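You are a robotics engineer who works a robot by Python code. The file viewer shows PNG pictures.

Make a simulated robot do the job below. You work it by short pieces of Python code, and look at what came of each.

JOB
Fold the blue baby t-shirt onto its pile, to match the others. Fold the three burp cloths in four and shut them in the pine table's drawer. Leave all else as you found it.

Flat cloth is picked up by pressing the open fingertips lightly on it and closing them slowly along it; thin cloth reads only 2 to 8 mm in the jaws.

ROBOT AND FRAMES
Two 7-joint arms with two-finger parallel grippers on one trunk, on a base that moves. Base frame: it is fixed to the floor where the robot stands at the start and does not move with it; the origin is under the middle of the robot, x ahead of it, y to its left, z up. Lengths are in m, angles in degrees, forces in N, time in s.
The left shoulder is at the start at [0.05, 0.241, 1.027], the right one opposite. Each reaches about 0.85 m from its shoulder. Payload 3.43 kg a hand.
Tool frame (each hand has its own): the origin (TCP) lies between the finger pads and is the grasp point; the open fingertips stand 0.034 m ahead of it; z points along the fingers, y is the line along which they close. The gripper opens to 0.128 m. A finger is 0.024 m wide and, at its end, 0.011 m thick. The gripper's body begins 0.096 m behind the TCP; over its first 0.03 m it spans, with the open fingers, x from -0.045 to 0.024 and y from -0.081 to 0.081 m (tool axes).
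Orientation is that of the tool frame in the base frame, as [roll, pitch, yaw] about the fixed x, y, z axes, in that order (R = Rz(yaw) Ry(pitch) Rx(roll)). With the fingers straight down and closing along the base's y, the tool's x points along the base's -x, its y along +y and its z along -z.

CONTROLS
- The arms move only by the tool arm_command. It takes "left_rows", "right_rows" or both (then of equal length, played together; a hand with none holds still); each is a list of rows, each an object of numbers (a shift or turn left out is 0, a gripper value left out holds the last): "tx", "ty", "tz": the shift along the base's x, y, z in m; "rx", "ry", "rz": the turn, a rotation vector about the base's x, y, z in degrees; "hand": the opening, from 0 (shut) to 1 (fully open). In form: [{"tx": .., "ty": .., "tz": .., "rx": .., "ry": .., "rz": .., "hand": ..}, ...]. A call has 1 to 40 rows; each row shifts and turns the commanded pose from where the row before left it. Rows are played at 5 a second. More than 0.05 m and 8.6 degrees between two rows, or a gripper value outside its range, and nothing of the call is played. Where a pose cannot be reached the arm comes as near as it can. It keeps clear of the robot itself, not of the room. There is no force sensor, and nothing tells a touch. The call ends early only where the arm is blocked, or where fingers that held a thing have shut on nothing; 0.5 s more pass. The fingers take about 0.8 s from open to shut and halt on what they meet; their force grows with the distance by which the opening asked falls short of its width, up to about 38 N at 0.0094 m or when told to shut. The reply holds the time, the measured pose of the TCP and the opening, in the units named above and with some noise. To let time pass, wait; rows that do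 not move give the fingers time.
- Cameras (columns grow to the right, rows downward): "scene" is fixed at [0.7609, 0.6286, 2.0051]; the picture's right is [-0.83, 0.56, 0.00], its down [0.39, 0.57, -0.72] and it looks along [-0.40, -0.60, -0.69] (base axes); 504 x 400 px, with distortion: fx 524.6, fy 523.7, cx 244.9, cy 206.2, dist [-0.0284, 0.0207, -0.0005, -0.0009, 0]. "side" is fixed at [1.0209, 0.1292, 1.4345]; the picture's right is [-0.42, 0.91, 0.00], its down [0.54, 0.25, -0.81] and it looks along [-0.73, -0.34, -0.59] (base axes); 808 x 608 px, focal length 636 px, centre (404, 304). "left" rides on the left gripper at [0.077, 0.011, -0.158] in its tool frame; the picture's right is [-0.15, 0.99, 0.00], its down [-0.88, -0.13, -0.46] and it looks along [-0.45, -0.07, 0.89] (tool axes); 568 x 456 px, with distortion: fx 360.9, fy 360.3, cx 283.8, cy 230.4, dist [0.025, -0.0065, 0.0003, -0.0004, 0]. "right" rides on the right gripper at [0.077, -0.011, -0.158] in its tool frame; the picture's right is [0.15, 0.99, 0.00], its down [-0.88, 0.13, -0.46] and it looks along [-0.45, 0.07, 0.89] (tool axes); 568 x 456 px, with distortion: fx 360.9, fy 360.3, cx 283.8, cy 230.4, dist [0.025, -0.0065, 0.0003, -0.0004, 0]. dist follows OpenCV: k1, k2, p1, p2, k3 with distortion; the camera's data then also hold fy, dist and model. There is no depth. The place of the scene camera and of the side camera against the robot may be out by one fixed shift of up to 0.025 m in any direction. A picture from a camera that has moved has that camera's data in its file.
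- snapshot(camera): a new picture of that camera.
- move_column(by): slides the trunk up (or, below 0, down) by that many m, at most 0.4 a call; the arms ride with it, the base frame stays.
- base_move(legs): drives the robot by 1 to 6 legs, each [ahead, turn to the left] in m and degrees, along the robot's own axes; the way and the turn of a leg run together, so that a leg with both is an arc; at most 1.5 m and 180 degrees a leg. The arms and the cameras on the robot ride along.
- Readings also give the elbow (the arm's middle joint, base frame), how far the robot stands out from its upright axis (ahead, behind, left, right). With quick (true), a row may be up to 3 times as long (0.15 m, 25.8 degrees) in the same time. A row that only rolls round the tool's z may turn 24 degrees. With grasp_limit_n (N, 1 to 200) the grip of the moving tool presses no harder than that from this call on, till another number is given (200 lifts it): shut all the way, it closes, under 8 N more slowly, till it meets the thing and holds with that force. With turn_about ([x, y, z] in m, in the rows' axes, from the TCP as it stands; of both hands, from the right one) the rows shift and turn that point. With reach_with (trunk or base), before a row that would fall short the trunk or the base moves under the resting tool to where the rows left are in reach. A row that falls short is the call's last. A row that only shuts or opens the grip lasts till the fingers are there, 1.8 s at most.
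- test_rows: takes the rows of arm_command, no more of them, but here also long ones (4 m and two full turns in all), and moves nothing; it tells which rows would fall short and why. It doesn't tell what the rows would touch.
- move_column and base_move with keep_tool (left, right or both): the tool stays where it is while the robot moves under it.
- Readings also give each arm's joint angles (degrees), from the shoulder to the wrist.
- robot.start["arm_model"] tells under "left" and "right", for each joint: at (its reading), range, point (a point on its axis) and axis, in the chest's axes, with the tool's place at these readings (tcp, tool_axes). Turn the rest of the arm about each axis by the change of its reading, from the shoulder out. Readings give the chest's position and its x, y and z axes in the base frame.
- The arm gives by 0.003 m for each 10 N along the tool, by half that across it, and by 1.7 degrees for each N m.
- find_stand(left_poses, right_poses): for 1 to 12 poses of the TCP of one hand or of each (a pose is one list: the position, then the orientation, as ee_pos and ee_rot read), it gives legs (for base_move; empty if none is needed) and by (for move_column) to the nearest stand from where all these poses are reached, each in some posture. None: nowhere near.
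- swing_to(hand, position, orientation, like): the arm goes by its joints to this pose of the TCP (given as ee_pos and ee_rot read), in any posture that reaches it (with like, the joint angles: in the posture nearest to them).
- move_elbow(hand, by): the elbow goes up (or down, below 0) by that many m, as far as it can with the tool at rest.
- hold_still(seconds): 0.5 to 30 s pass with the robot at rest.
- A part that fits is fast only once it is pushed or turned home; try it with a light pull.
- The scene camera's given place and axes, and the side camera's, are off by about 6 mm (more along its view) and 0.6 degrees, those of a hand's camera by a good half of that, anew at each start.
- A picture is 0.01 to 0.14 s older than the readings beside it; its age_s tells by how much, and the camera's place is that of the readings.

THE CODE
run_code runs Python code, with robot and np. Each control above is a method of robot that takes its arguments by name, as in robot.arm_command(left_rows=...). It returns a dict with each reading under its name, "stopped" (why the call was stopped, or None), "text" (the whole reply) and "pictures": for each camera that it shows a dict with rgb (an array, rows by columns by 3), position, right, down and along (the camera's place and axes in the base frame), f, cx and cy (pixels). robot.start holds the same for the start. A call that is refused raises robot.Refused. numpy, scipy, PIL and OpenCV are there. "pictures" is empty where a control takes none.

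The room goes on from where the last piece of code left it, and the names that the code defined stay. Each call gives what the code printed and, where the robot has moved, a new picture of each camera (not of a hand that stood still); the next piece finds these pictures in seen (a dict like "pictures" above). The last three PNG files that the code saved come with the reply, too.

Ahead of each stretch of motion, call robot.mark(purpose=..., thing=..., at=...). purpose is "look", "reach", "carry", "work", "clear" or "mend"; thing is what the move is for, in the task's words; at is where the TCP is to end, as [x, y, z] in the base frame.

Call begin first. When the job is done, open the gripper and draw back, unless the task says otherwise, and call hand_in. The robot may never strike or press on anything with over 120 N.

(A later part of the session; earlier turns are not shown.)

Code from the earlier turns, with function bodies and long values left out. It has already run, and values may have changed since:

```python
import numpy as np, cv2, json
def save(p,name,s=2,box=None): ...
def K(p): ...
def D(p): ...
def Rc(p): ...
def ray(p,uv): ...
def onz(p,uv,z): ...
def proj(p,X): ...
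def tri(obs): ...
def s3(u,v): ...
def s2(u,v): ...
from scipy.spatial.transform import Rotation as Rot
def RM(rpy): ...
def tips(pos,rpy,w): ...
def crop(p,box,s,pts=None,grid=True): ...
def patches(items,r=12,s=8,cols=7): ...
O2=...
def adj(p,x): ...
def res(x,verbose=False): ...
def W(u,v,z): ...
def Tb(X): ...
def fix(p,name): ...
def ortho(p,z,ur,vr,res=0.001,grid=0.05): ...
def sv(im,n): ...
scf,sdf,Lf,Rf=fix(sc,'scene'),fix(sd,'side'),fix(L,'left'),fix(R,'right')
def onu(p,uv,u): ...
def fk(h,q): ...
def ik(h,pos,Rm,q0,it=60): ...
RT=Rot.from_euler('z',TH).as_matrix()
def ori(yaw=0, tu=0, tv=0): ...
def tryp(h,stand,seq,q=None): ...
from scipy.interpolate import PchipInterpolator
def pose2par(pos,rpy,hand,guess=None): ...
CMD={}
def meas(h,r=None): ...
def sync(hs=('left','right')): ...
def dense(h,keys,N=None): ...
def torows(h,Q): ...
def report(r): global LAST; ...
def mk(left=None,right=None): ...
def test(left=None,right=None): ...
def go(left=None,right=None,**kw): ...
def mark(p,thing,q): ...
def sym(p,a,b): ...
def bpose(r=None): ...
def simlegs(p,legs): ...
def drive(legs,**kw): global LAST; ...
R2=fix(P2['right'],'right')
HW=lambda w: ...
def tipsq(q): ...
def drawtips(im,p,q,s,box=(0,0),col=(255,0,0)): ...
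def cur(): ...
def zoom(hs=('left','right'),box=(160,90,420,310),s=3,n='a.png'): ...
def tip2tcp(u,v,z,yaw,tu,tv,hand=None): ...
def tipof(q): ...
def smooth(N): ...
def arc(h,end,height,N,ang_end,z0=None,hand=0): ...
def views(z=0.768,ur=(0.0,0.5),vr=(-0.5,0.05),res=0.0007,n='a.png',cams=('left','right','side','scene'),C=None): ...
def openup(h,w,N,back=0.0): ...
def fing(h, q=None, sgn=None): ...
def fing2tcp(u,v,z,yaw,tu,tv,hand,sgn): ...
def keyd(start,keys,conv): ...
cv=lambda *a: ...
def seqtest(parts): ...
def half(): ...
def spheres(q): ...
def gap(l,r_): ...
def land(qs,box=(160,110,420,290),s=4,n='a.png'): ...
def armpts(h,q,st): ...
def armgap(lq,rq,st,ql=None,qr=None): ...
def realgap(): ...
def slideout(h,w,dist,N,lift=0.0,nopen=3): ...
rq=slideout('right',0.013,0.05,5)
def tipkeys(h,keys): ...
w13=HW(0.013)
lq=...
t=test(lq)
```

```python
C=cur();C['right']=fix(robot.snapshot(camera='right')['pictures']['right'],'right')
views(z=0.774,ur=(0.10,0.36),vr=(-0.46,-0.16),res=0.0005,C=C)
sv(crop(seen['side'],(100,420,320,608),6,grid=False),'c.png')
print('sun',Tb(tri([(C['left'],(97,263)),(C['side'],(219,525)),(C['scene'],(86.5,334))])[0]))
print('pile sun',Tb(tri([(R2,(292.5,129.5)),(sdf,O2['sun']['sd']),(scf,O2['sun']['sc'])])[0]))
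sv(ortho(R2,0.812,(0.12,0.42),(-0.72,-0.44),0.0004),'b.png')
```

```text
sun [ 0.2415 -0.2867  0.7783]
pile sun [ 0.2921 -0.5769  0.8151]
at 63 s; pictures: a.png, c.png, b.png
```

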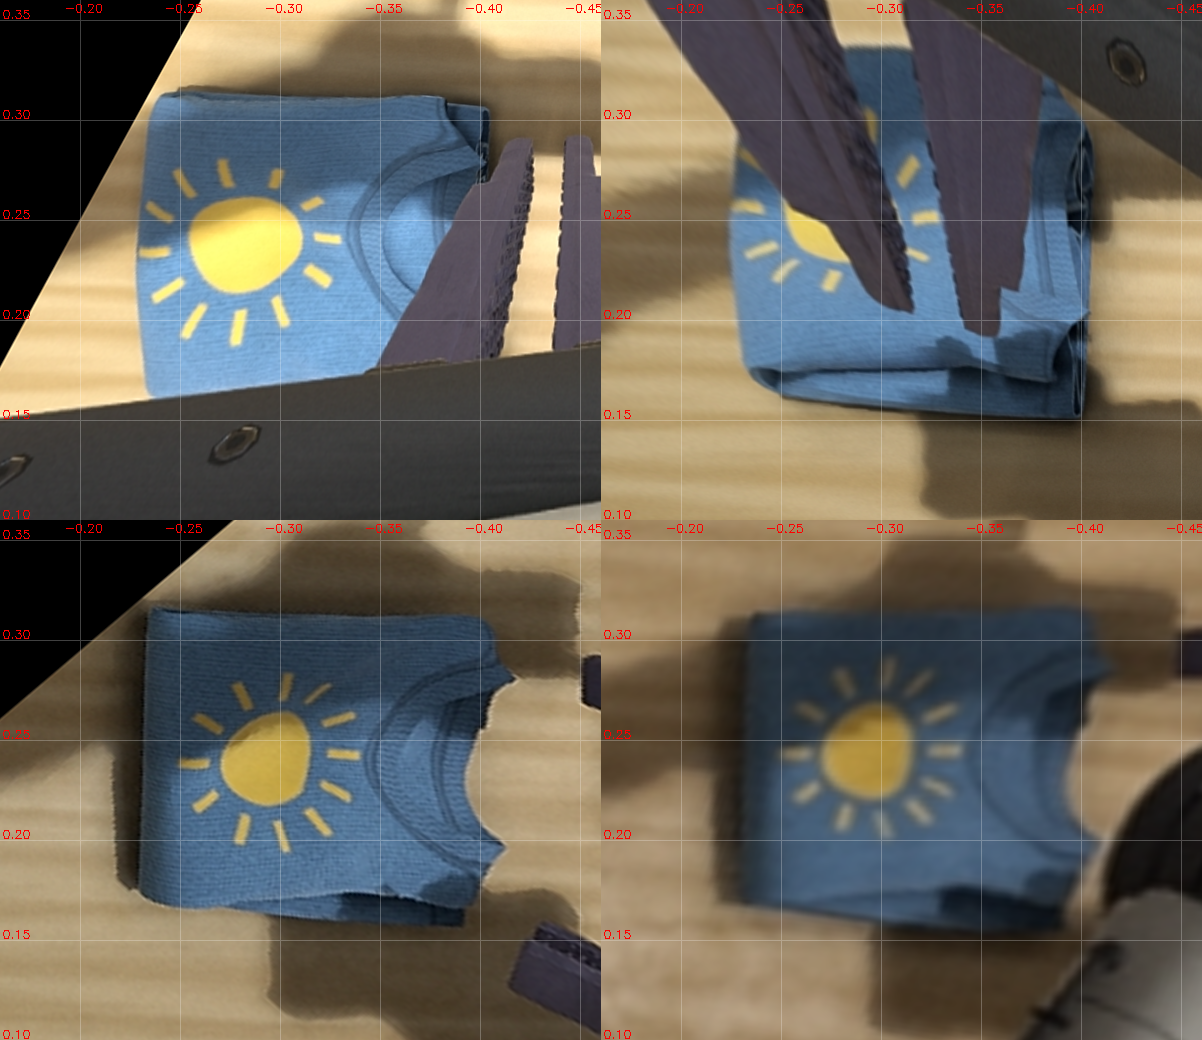

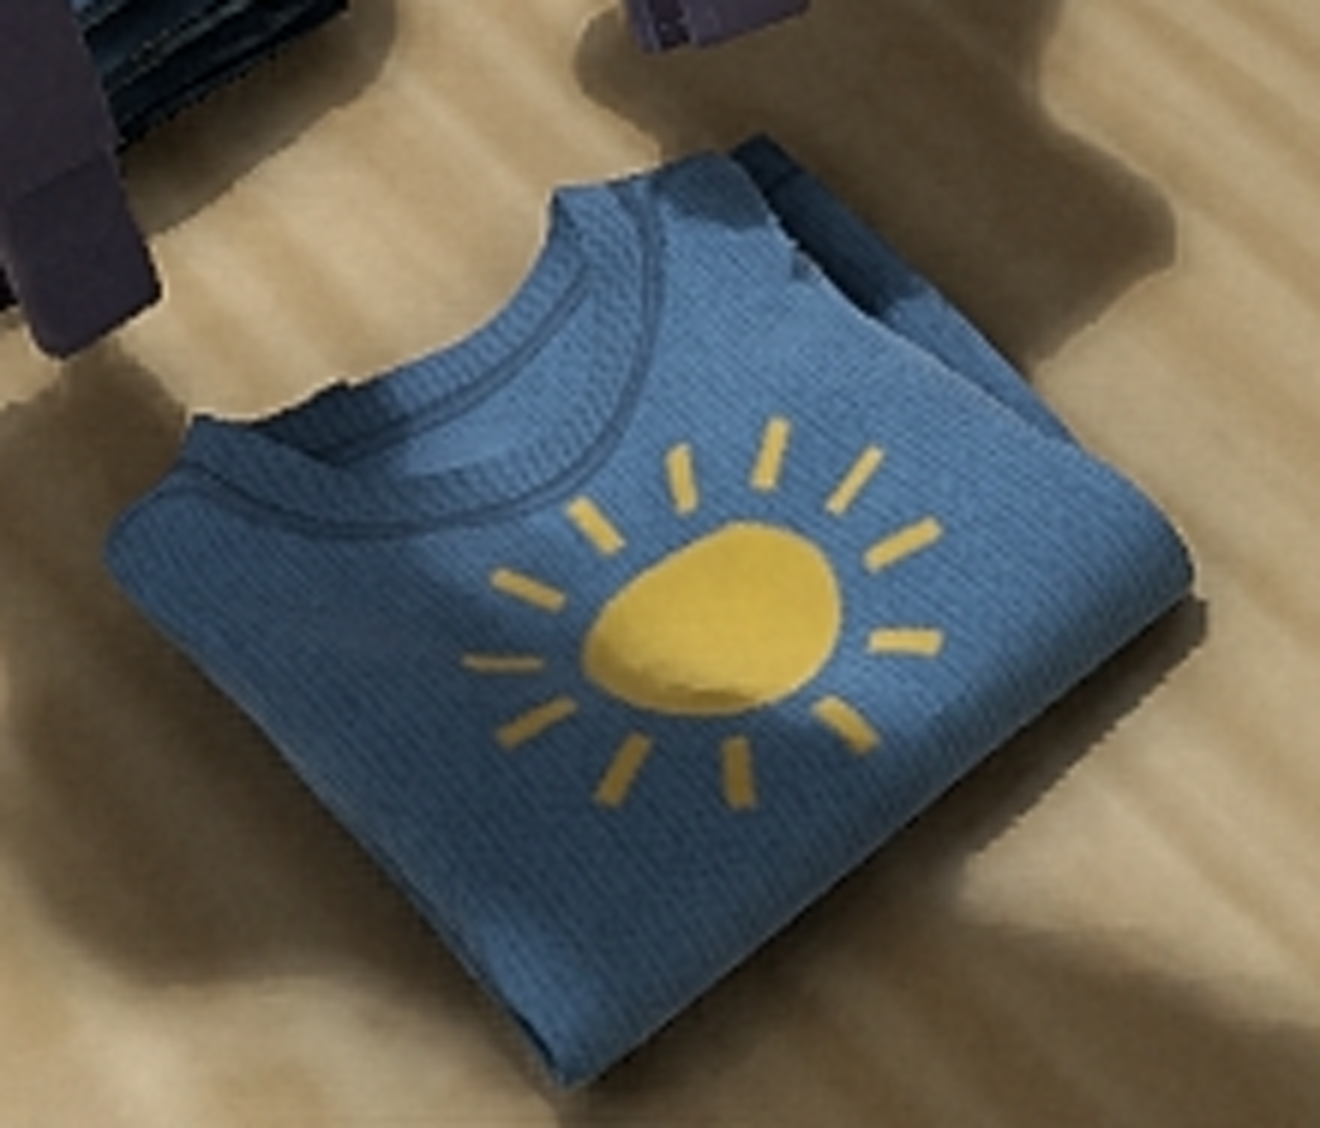

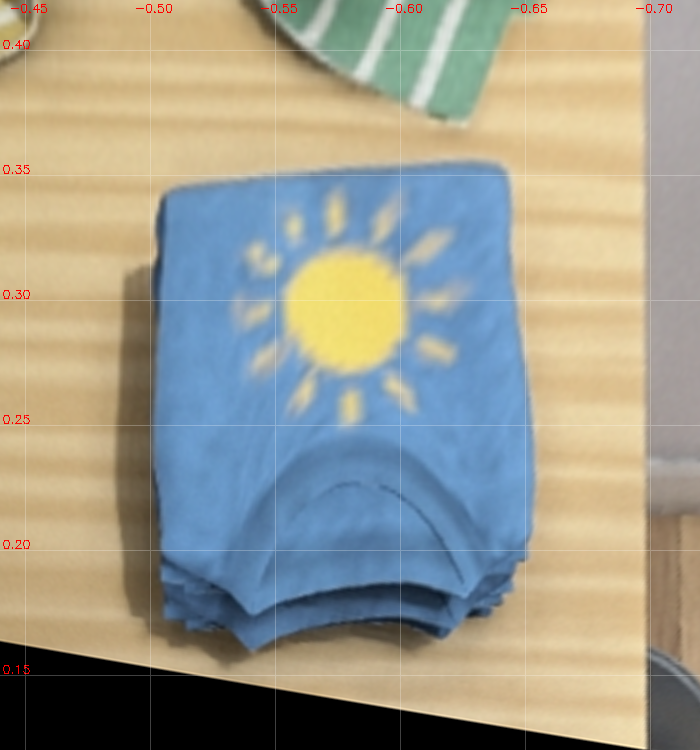

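```python
w48=HW(0.048)
lk=[(2,0.285,-0.435,0.87,175,2,6,w13),(13,0.24,-0.02,0.93,110,0,0,HW(0.04))]
rk=[(5,0.165,-0.385,0.875,0,14,22,HW(0.03)),(14,*tip2tcp(0.239,-0.251,0.80,0,10,0,w48))]
try: g=gap(lk,rk)
except AssertionError as e:
    print(e);lk=[lk[0],(15,*lk[1][1:])];rk=[(6,*rk[0][1:]),(16,*rk[1][1:])];g=gap(lk,rk)
print(g)
seqtest([lambda:(lk,rk),lambda:([(2,*CMD['left'])],[(2,*tip2tcp(0.239,-0.251,0.765,0,10,0,w48))])])
Q,_=mk(lk,rk);armgap(Q['left'][::2],Q['right'][::2],(*bpose(),1.027))
```

```text
('left', 10, np.float64(0.05409019528667294), np.float64(7.437380312847815))
Traceback (most recent call last):
  File "code46", line 7, in <module>
    print(e);lk=[lk[0],(15,*lk[1][1:])];rk=[(6,*rk[0][1:]),(16,*rk[1][1:])];g=gap(lk,rk)
                                                                              ~~~^^^^^^^
  File "code33", line 14, in gap
    Q,_=mk(l,r_);N=len(next(iter(Q.values())))
        ~~^^^^^^
  File "code9", line 51, in mk
    return Q,{h+'_rows':torows(h,q) for h,q in Q.items()}
                        ~~~~~~^^^^^
  File "code9", line 34, in torows
    assert np.linalg.norm(d)<0.0499 and np.linalg.norm(rv)<8.58,(h,len(rows),np.linalg.norm(d),np.linalg.norm(rv))
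           ^^^^^^^^^^^^^^^^^^^^^^^^^^^^^^^^^^^^^^^^^^^^^^^^^^^^
AssertionError: ('left', 13, np.float64(0.050554905957298155), np.float64(6.62137705521419))
at 63 s; pictures: none, as the robot has not moved
```

```python
from scipy.interpolate import CubicHermiteSpline
def spl(ts,vals):
    ts=np.array(ts,float);vals=np.array(vals,float)
    d=PchipInterpolator(ts,vals,axis=0).derivative()(ts)
    d[0]=0.6*(vals[1]-vals[0])/(ts[1]-ts[0]);d[-1]=0.4*(vals[-1]-vals[-2])/(ts[-1]-ts[-2])
    return CubicHermiteSpline(ts,vals,d,axis=0)
def dense(h,keys,N=None):
    ts=[0]+[k[0] for k in keys];vals=[CMD[h].copy()]
    for k in keys:
        v=list(k[1:])+[None]*(8-len(k));vals.append(np.array([p if a is None else a for a,p in zip(v,vals[-1])],float))
    f=spl(ts,vals);N=N or ts[-1]
    return np.array([f(min(t,ts[-1])) for t in range(1,N+1)])
def keyd(start,keys,conv):
    ts=[0]+[k[0] for k in keys];f=spl(ts,[start]+[k[1:] for k in keys])
    return np.array([conv(*f(t)) for t in range(1,ts[-1]+1)])
def retime(Q):
    N=len(next(iter(Q.values())));c=np.ones(N)
    for h,q in Q.items():
        A=np.vstack([CMD[h],q])
        for i in range(N):
            d=np.linalg.norm(A[i+1,:3]-A[i,:3])/0.048;a=np.degrees(Rot.from_matrix(ori(*A[i+1,3:6])@ori(*A[i,3:6]).T).magnitude())/8.3
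            c[i]=max(c[i],d,a)
    if c.max()<=1: return Q
    T=np.r_[0,np.cumsum(c)];M=int(np.ceil(T[-1]));s=np.interp(np.linspace(0,T[-1],M+1)[1:],T,np.arange(N+1))
    return {h:np.array([np.interp(s,np.arange(N+1),np.r_[CMD[h][j],q[:,j]]) for j in range(7)]).T for h,q in Q.items()}
def mk(left=None,right=None):
    Q={}
    N=max([len(k) if isinstance(k,np.ndarray) else k[-1][0] for k in(left,right) if k is not None])
    for h,k in(('left',left),('right',right)):
        if k is None: continue
        Q[h]=np.vstack([k]+[k[-1]]*(N-len(k))) if isinstance(k,np.ndarray) else dense(h,k,N)
    Q=retime(Q)
    return Q,{h+'_rows':torows(h,q) for h,q in Q.items()}
lk=[(2,0.285,-0.435,0.87,175,2,6,w13),(13,0.24,-0.02,0.93,110,0,0,HW(0.04))]
rk=[(5,0.165,-0.385,0.875,0,14,22,HW(0.03)),(14,*tip2tcp(0.239,-0.251,0.80,0,10,0,w48))]
print(gap(lk,rk))
seqtest([lambda:(lk,rk),lambda:([(2,*CMD['left'])],[(2,*tip2tcp(0.239,-0.251,0.765,0,10,0,w48))])])
Q,_=mk(lk,rk);armgap(Q['left'][::2],Q['right'][::2],(*bpose(),1.027))
```

```text
[0.053 0.055 0.053 0.05  0.041 0.032 0.027 0.028 0.041 0.056 0.077 0.099 0.112 0.114 0.1  ]
17 every row is in reach
gap 0.053 L [ 107.   -6. -109.   53.  -69.   90.   69.] 0.000 R [  97.   41.  -94.  120.  -83.   52. -118.] 0.000
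gap 0.053 L [ 109.   -1. -106.   59.  -69.   91.   63.] 0.000 R [  99.   38.  -92.  118.  -84.   58. -114.] 0.000
gap 0.041 L [ 112.   12. -104.   74.  -69.   91.   56.] 0.000 R [ 102.   33.  -91.  116.  -84.   64. -110.] 0.000
gap 0.027 L [ 114.   28. -103.   91.  -70.   91.   43.] 0.000 R [ 103.   26.  -92.  112.  -85.   68. -107.] 0.000
gap 0.041 L [ 117.   45. -102.  102.  -71.   94.   26.] 0.000 R [ 104.   16.  -93.  105.  -86.   72. -105.] 0.000
gap 0.077 L [ 119.   60. -102.  109.  -73.   99.    5.] 0.000 R [ 104.    5.  -95.   94.  -85.   75. -105.] 0.000
gap 0.112 L [ 120.   71. -100.  110.  -74.  105.  -13.] 0.000 R [ 104.   -6.  -97.   82.  -85.   78. -107.] 0.000
gap 0.100 L [120.  74. -98. 110. -75. 106. -18.] 0.000 R [ 103.  -13.  -97.   73.  -84.   81. -110.] 0.000
at 63 s; pictures: scene, side
```

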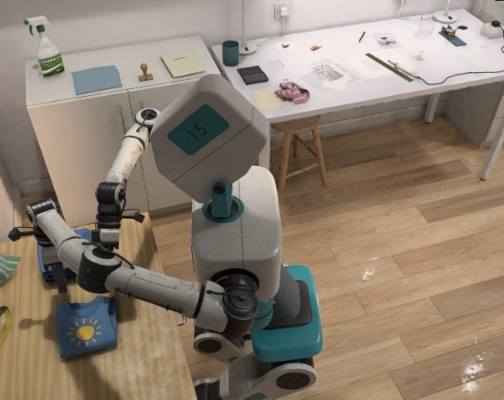

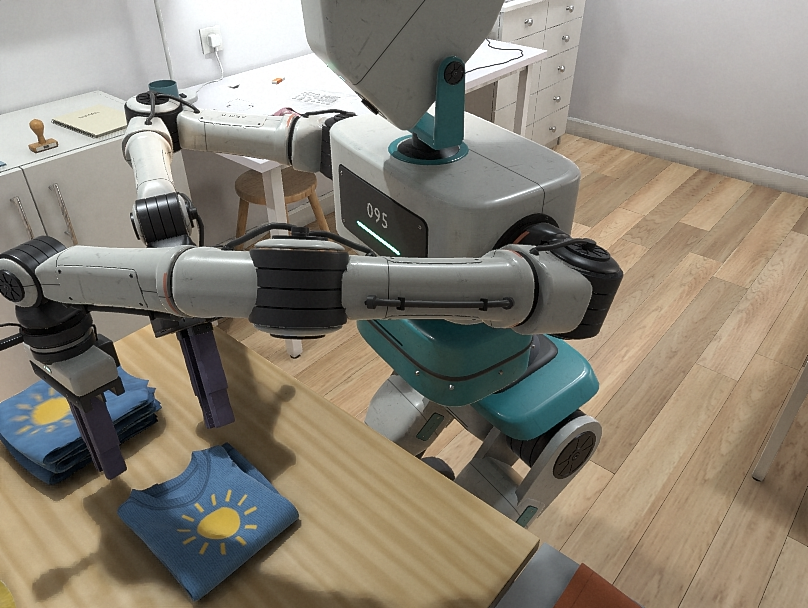

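```python
lk=[(2,0.287,-0.435,0.87,175,2,6,w13),(7,0.28,-0.23,0.91,150,0,2,HW(0.03)),(13,0.20,-0.03,0.93,110,0,0,HW(0.04))]
print(gap(lk,rk).min())
mark('reach','blue baby t-shirt',tip2tcp(0.239,-0.251,0.765,0,10,0))
r=go(lk,rk)
```

```text
0.051
t 66.2 stopped None
left uvz [ 0.1997 -0.0298  0.9302] ang [109.9   0.2   0.2] w 0.0394 d [-0.3  0.2  0.2] q [130.2, 77.2, -106.5, 118.5, -71.4, 105.8, -12.7]
right uvz [ 0.2333 -0.2513  0.8333] ang [0.1 9.9 0.1] w 0.0475 d [ 0.2 -0.3 -0.2] q [106.8, -13.7, -102.0, 71.8, -78.6, 76.7, -111.0]
base [-0.2239 -0.2877] -14.8 chest z 1.0269
at 66 s; pictures: scene, right, left, side
```

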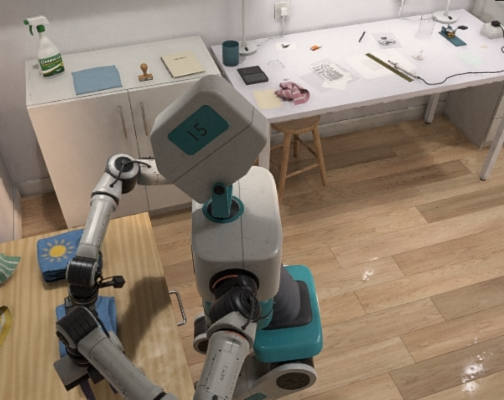

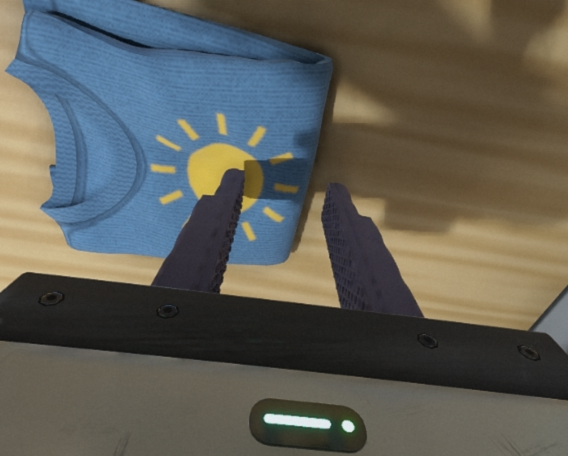

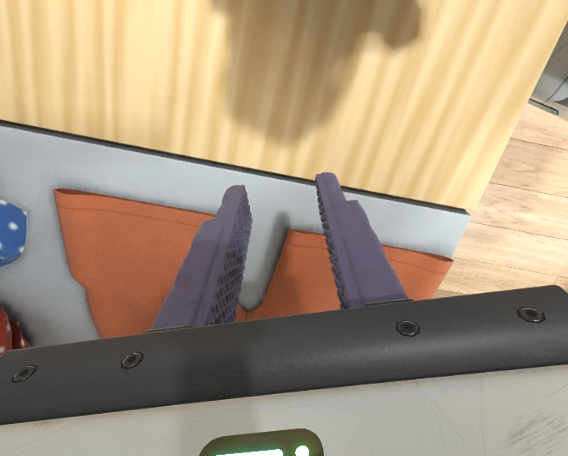

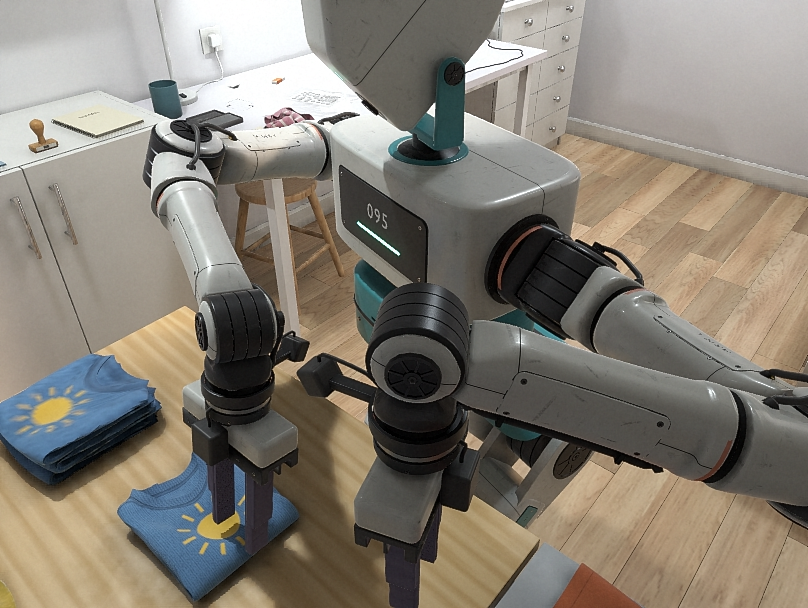

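```python
land({'right':tip2tcp(0.239,-0.251,0.772,0,10,0,w48)},box=(60,40,420,300),s=4)
```

```text
at 66 s; pictures: a.png
```

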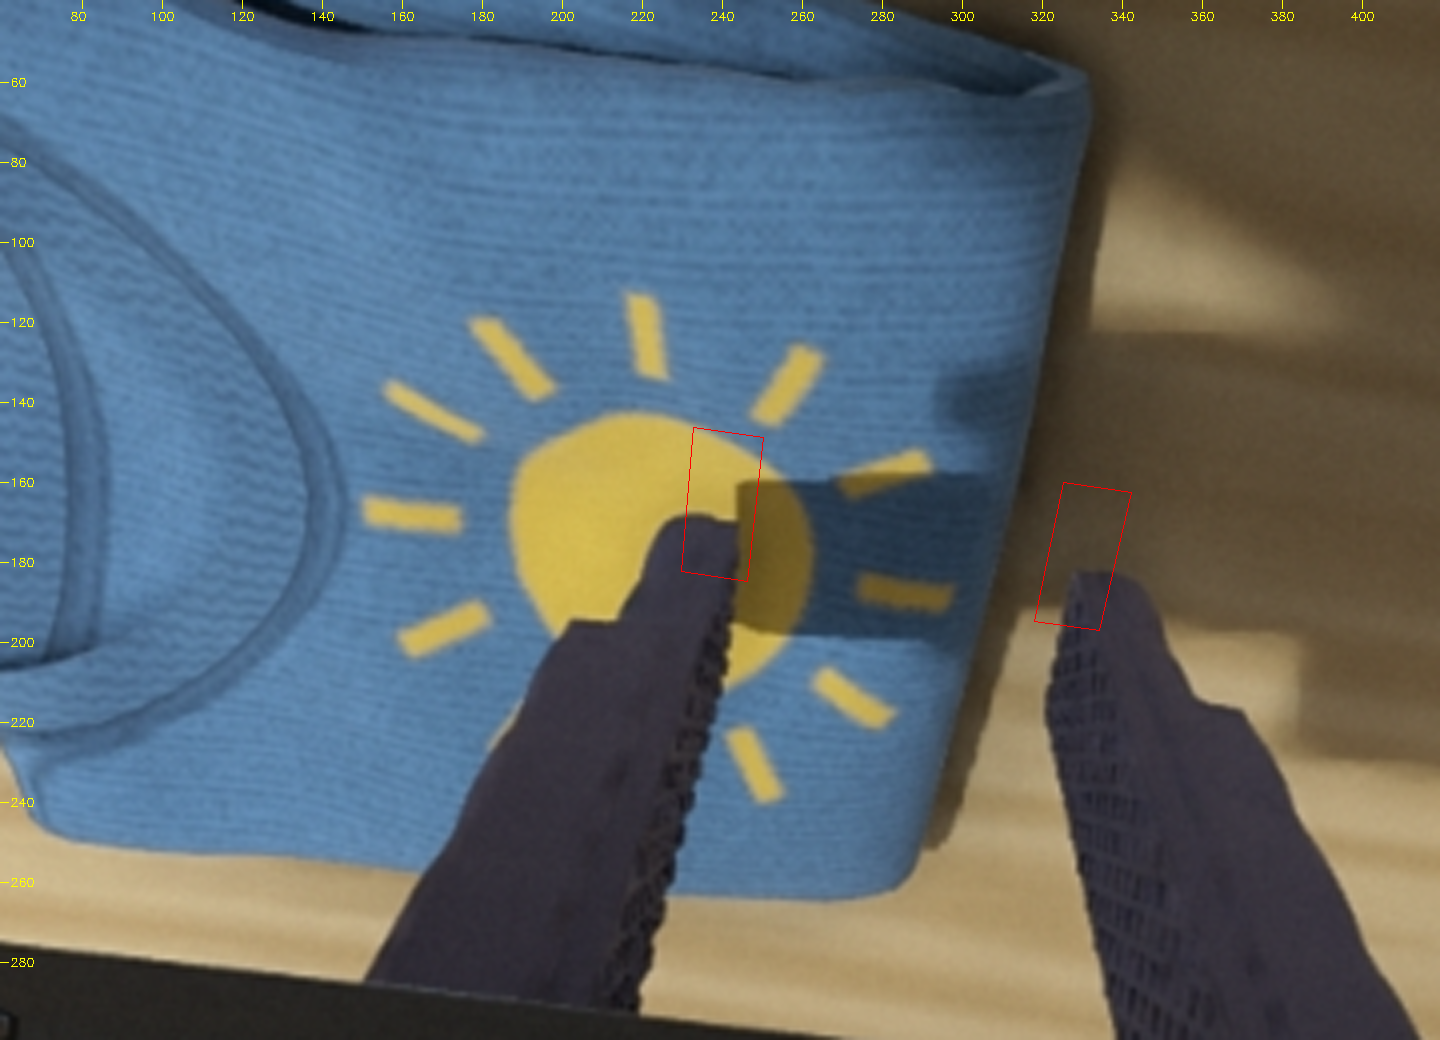

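```python
a=tip2tcp(0.238,-0.254,0.7635,0,10,0,w48)
r=go(None,[(5,*a)]);print(tipof(meas('right')))
```

```text
t 67.6 stopped None
left uvz [ 0.1992 -0.0298  0.9305] ang [109.9   0.2   0.2] w 0.0394 d [-0.8  0.2  0.5] q [130.1, 77.2, -106.5, 118.5, -71.5, 105.7, -12.7]
right uvz [ 0.2316 -0.2534  0.8019] ang [ 0.1 10.  -0.1] w 0.0473 d [-0.5  0.6  4.9] q [103.9, -13.8, -104.6, 73.0, -81.0, 73.9, -109.5]
base [-0.2239 -0.2877] -14.8 chest z 1.0271
[ 0.2375 -0.2534  0.7684]
at 68 s; pictures: scene, right, side
```

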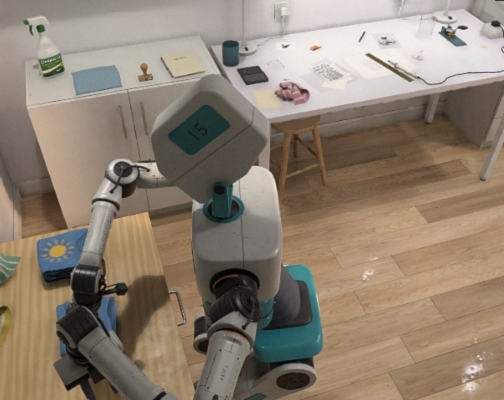

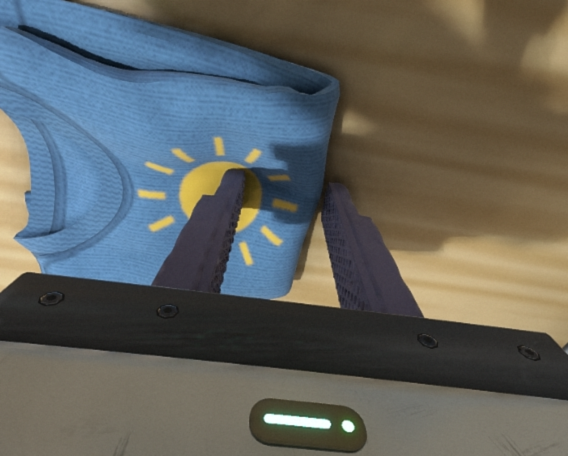

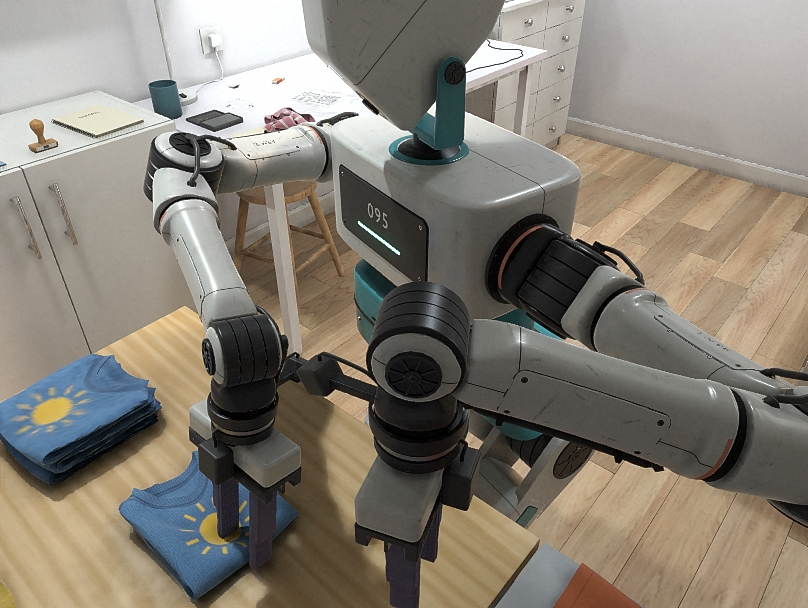

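```python
rq=tipkeys('right',[(2,0.238,-0.254,0.7635,0,10,-3,w48),(11,0.238,-0.272,0.7645,0,10,-3,0)])
mark('carry','blue baby t-shirt',rq[-1])
t=test(None,rq)
if 'every row' in t['text']: r=go(None,rq);zoom(('right',),box=(40,20,420,320))
```

```text
every row is in reach
t 70.1 stopped None
left uvz [ 0.1993 -0.0298  0.9305] ang [109.9   0.2   0.2] w 0.0394 d [-0.7  0.2  0.5] q [130.1, 77.2, -106.5, 118.5, -71.4, 105.8, -12.7]
right uvz [ 0.2324 -0.2688  0.8017] ang [-0.2 10.2 -2.9] w 0.0084 d [0.3 1.5 3.8] q [104.7, -13.4, -105.6, 73.7, -81.2, 75.6, -109.2]
base [-0.2239 -0.2877] -14.8 chest z 1.0269
at 70 s; pictures: scene, right, side, a.png
```

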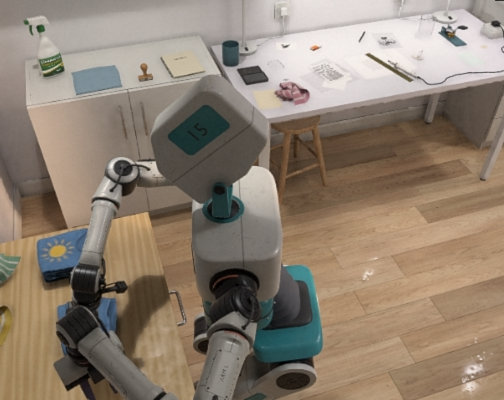

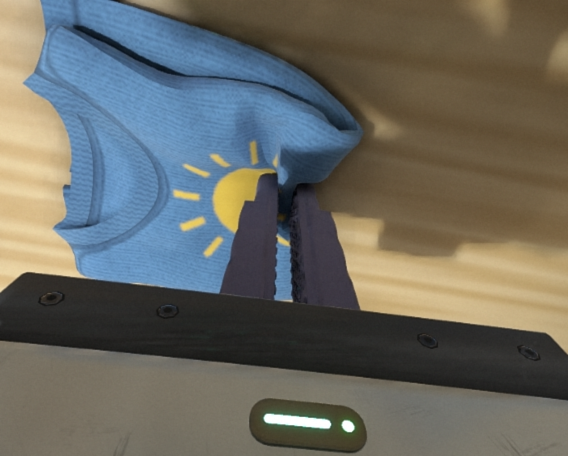

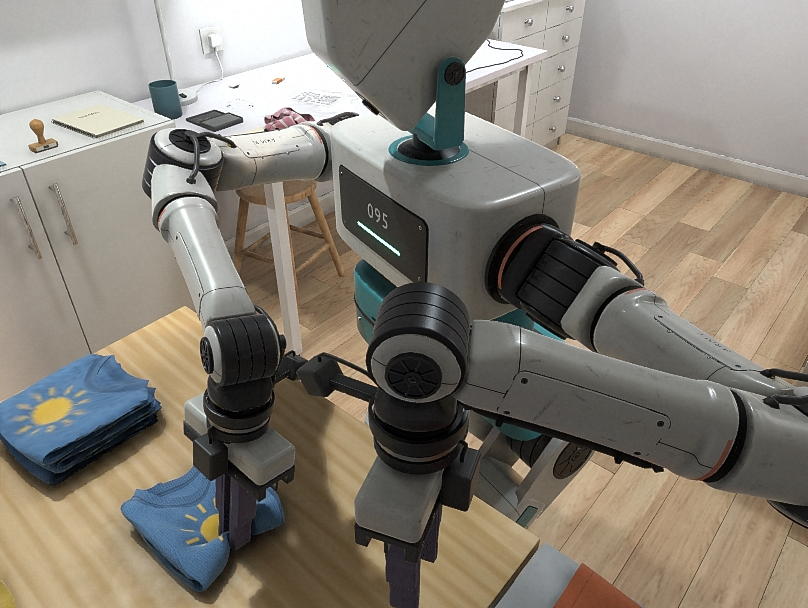

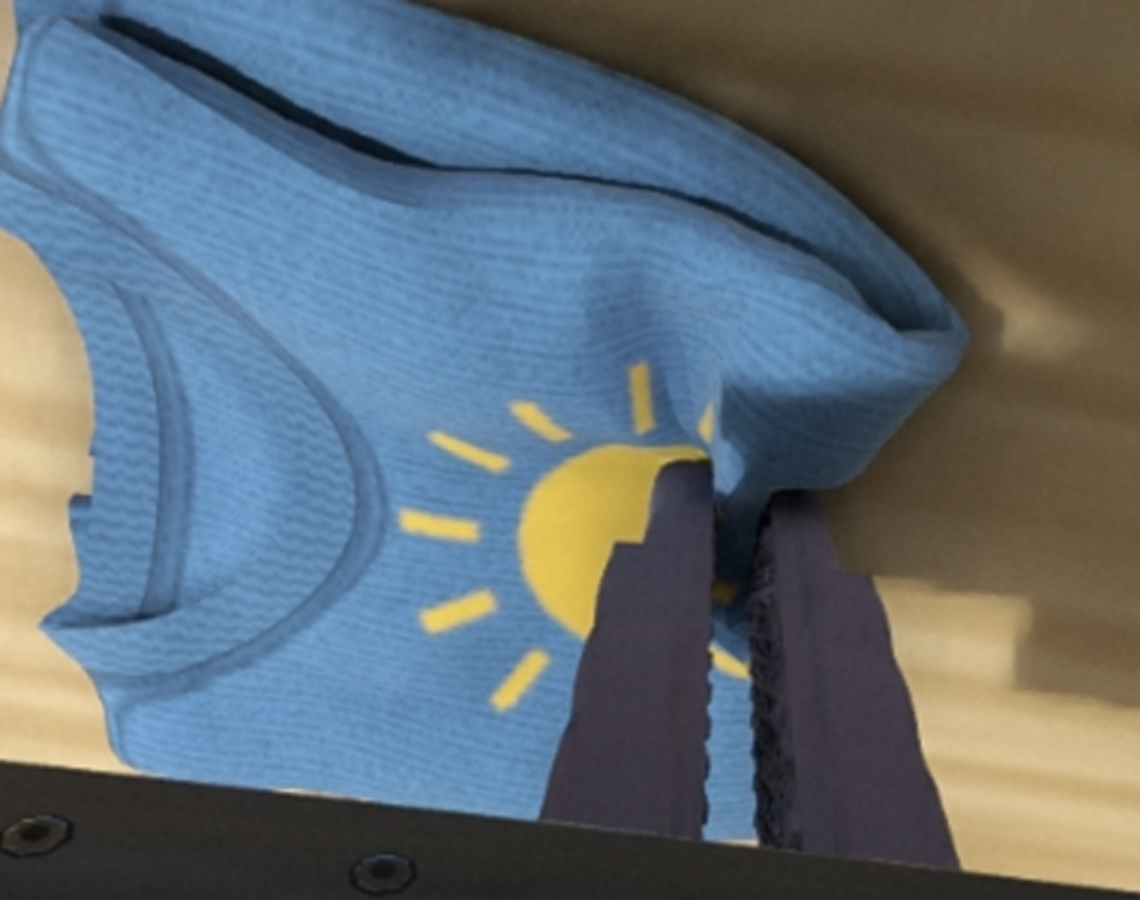

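```python
def lean(yaw,a=10): return a*np.cos(np.radians(yaw)),a*np.sin(np.radians(yaw))
rq=tipkeys('right',[(4,0.238,-0.285,0.825,0,10,-3,0),(8,0.238,-0.33,0.885,0,10,-2,0),(12,0.228,-0.39,0.945,-12,*lean(-12),0),(18,0.185,-0.49,0.975,-55,*lean(-55),0),(24,0.155,-0.578,0.975,-90,0,-10,0)])
mark('carry','blue baby t-shirt',tip2tcp(0.306,-0.578,0.83,-90,0,-10))
t=test(None,rq)
if 'every row' in t['text']: r=go(None,rq)
```

```text
every row is in reach
t 75.2 stopped None
left uvz [ 0.1998 -0.0299  0.93  ] ang [109.9   0.2   0.2] w 0.0394 d [-0.2  0.1  0. ] q [130.0, 77.3, -106.6, 118.7, -71.6, 105.6, -12.7]
right uvz [ 0.155  -0.5722  1.0084] ang [-90.   -0.2 -10. ] w 0.0066 d [ 0.  -0.1 -0.1] q [133.6, 30.1, -109.7, 93.3, -60.4, 99.5, -48.1]
base [-0.2239 -0.2877] -14.8 chest z 1.0283
at 75 s; pictures: scene, right, side
```

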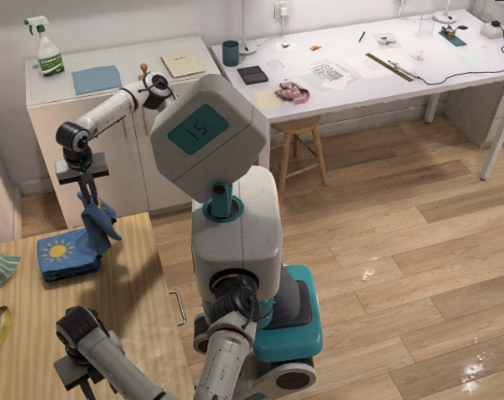

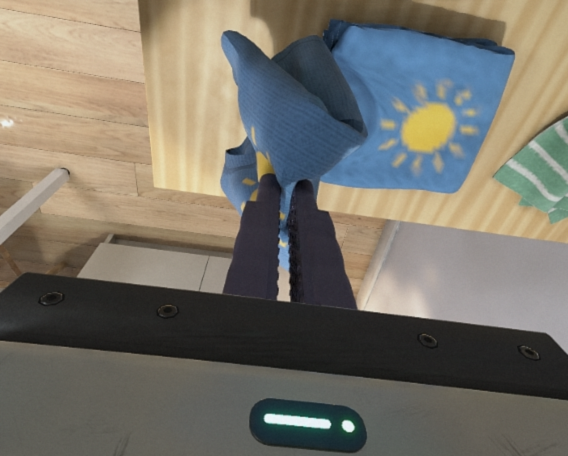

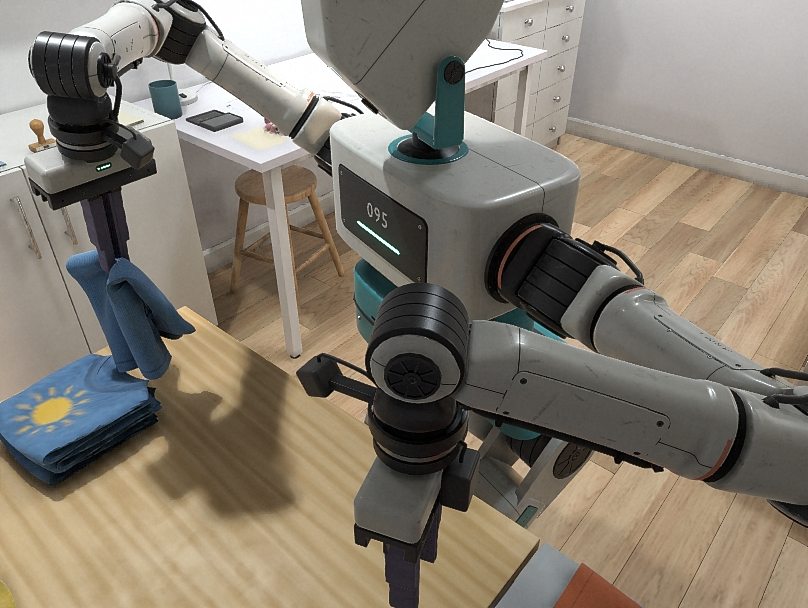

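```python
sv(crop(seen['side'],(40,220,220,420),6),'a.png');sv(crop(seen['scene'],(50,170,150,280),9),'b.png');sv(crop(seen['right'],(190,10,400,300),4),'c.png')
```

```text
at 75 s; pictures: a.png, b.png, c.png
```

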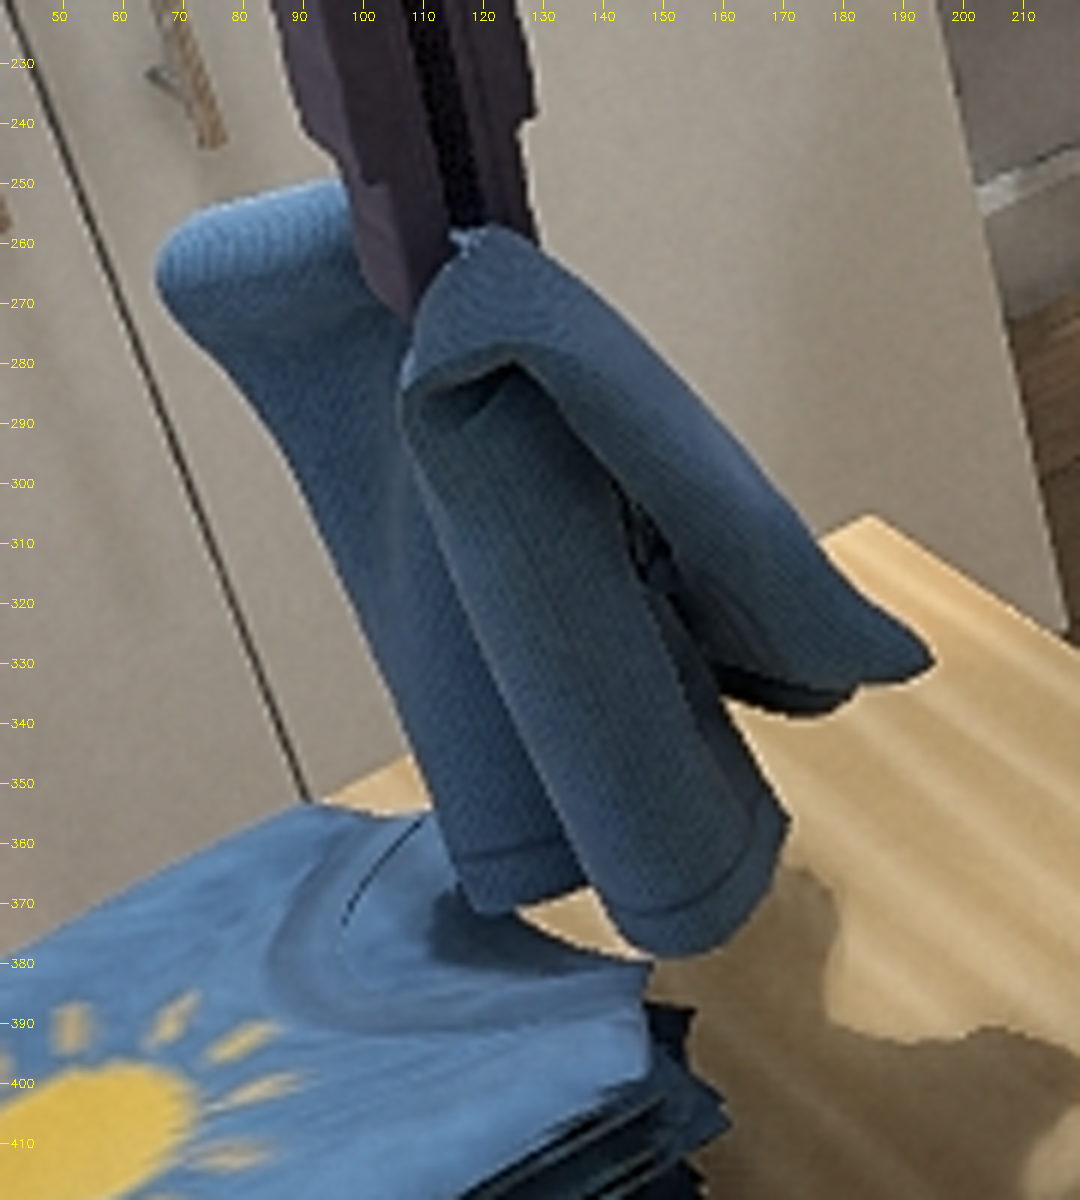

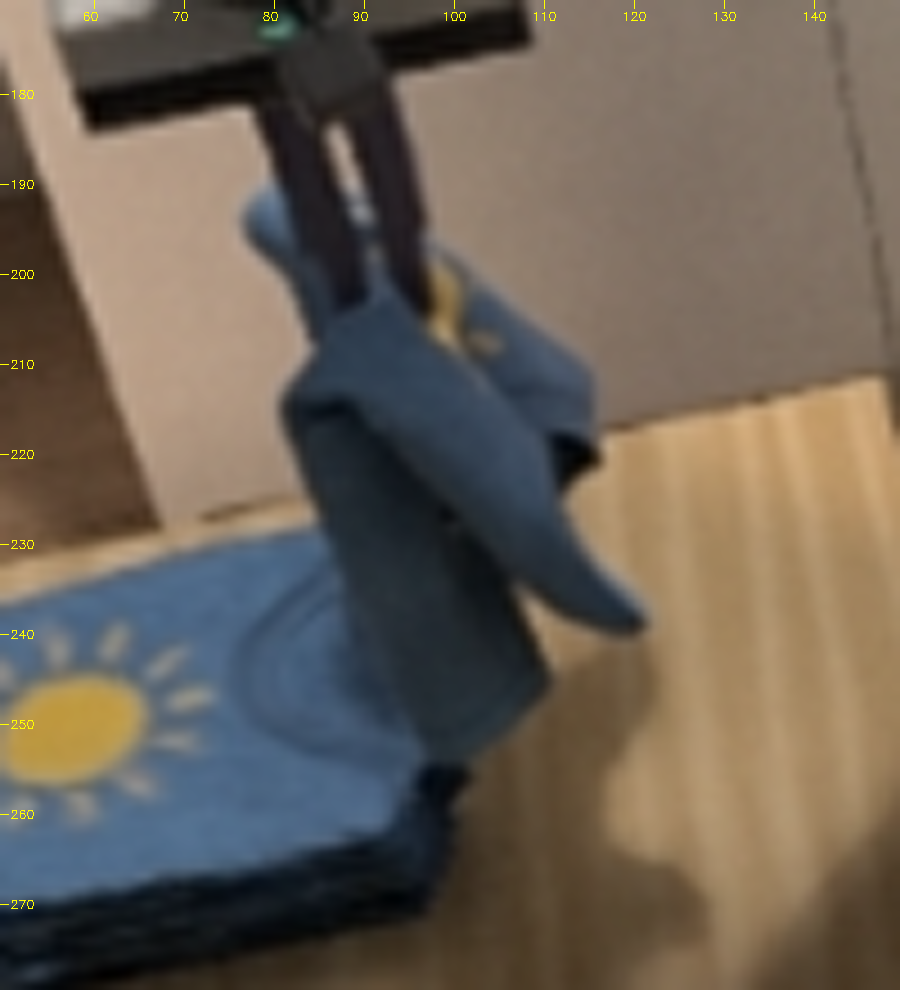

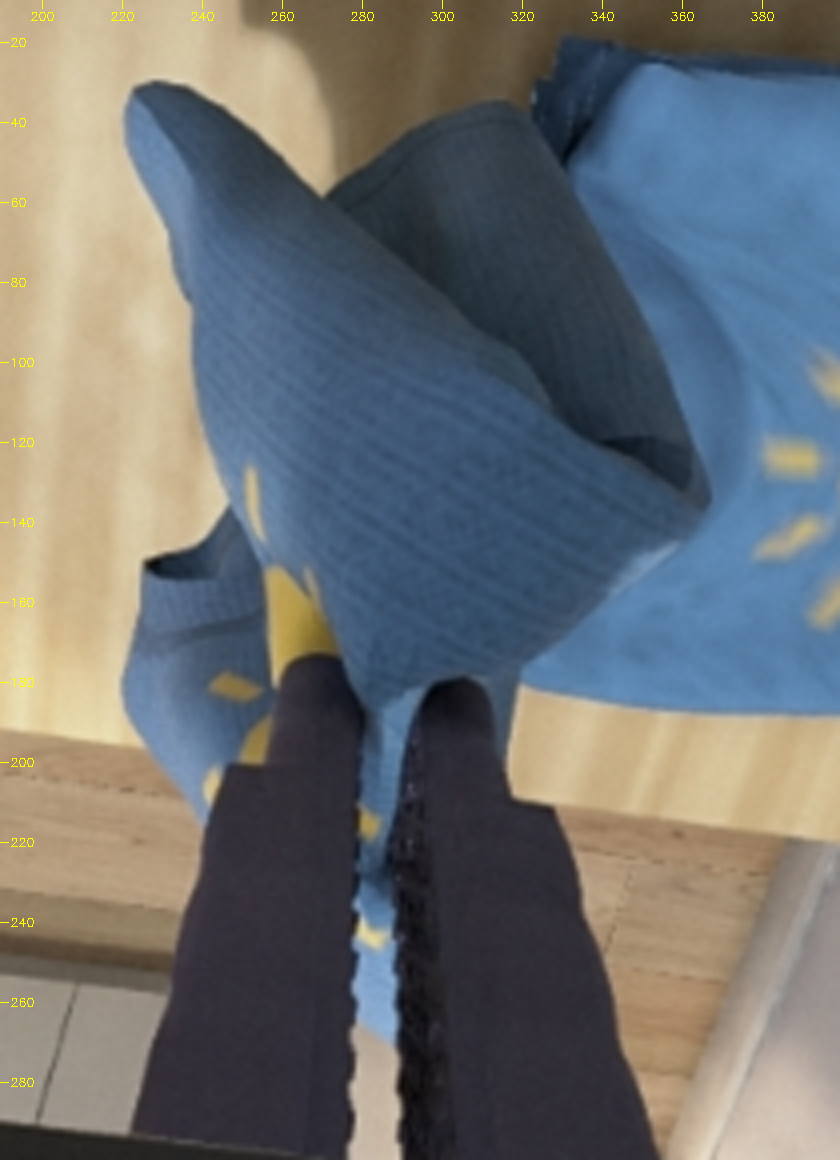

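```python
C=cur()
for n,o in[('hem near',[('side',(150,378)),('scene',(98,255)),('right',(316,36))]),('shoulder near',[('side',(195,330)),('scene',(121.5,239)),('right',(224,32))]),('foldcorner',[('side',(107,286)),('scene',(81,214)),('right',(367,134))]),('far fold',[('side',(66,264)),('scene',(77,194))]),('far neck',[('scene',(116,221)),('right',(226,151))])]:
    X,e=tri([(C[c],uv) for c,uv in o]);print(n,Tb(X),e)
```

```text
hem near [ 0.1739 -0.5178  0.824 ] [0.0058, 0.003, 0.006]
shoulder near [ 0.0992 -0.5174  0.8653] [0.0004, 0.0003, 0.0007]
foldcorner [ 0.1899 -0.5323  0.9816] [0.0006, 0.0012, 0.0007]
far fold [ 0.1946 -0.63    0.9743] [0.0017, 0.0017]
far neck [ 0.1043 -0.6179  0.8453] [0.0011, 0.0011]
at 75 s; pictures: none, as the robot has not moved
```

```python
rq=tipkeys('right',[(3,0.147,-0.582,0.955,-88,0,-10,0),(7,0.19,-0.581,0.94,-87,-3,-10,0),(11,0.24,-0.579,0.915,-87,-6,-10,0),(15,0.285,-0.577,0.882,-87,-8,-10,0),(19,0.316,-0.576,0.85,-87,-8,-10,0),(22,0.316,-0.576,0.833,-87,-5,-10,0)])
t=test(None,rq)
if 'every row' in t['text']: r=go(None,rq)
```

```text
every row is in reach
t 80.6 stopped None
left uvz [ 0.1997 -0.0298  0.9299] ang [109.9   0.2   0.2] w 0.0394 d [-0.3  0.2 -0.1] q [130.0, 77.3, -106.6, 118.6, -71.6, 105.6, -12.7]
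right uvz [ 0.3195 -0.5701  0.867 ] ang [-87.1  -5.1 -10. ] w 0.0066 d [ 0.6 -0.   0.6] q [106.2, 3.4, -115.1, 42.0, -69.1, 95.0, -73.6]
base [-0.2239 -0.2877] -14.8 chest z 1.0277
at 81 s; pictures: scene, right, side
```

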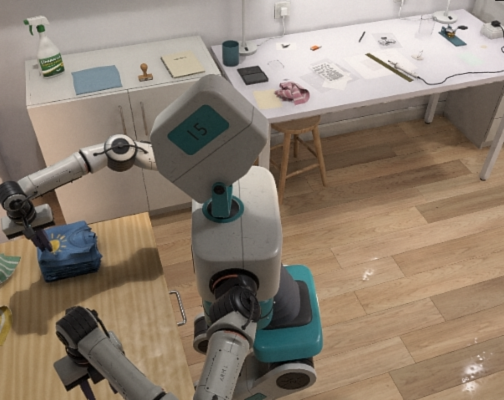

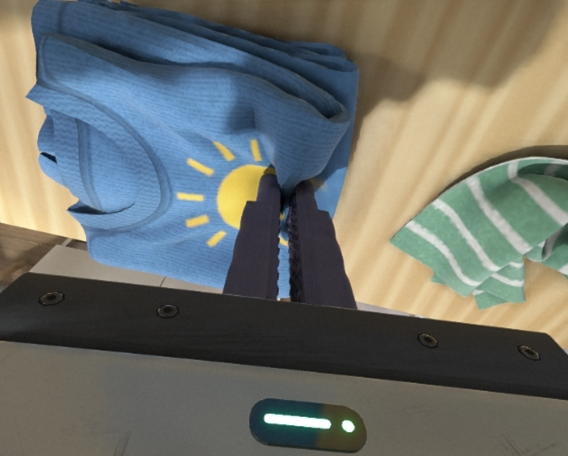

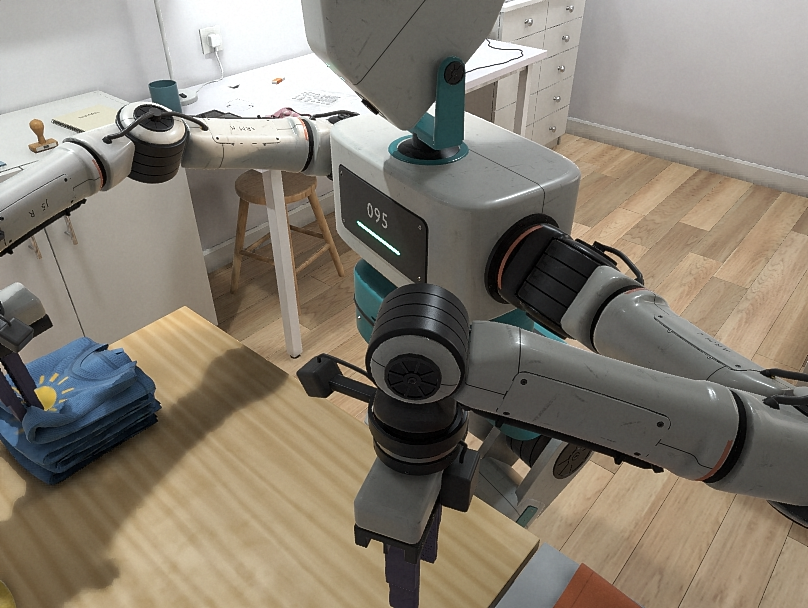

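```python
sv(crop(seen['side'],(0,320,190,510),6),'b.png');sv(crop(seen['right'],(20,0,400,300),3.6),'c.png')
views(z=0.828,ur=(0.12,0.42),vr=(-0.70,-0.45),res=0.0005,cams=('right','side','scene'))
```

```text
at 81 s; pictures: b.png, c.png, a.png
```

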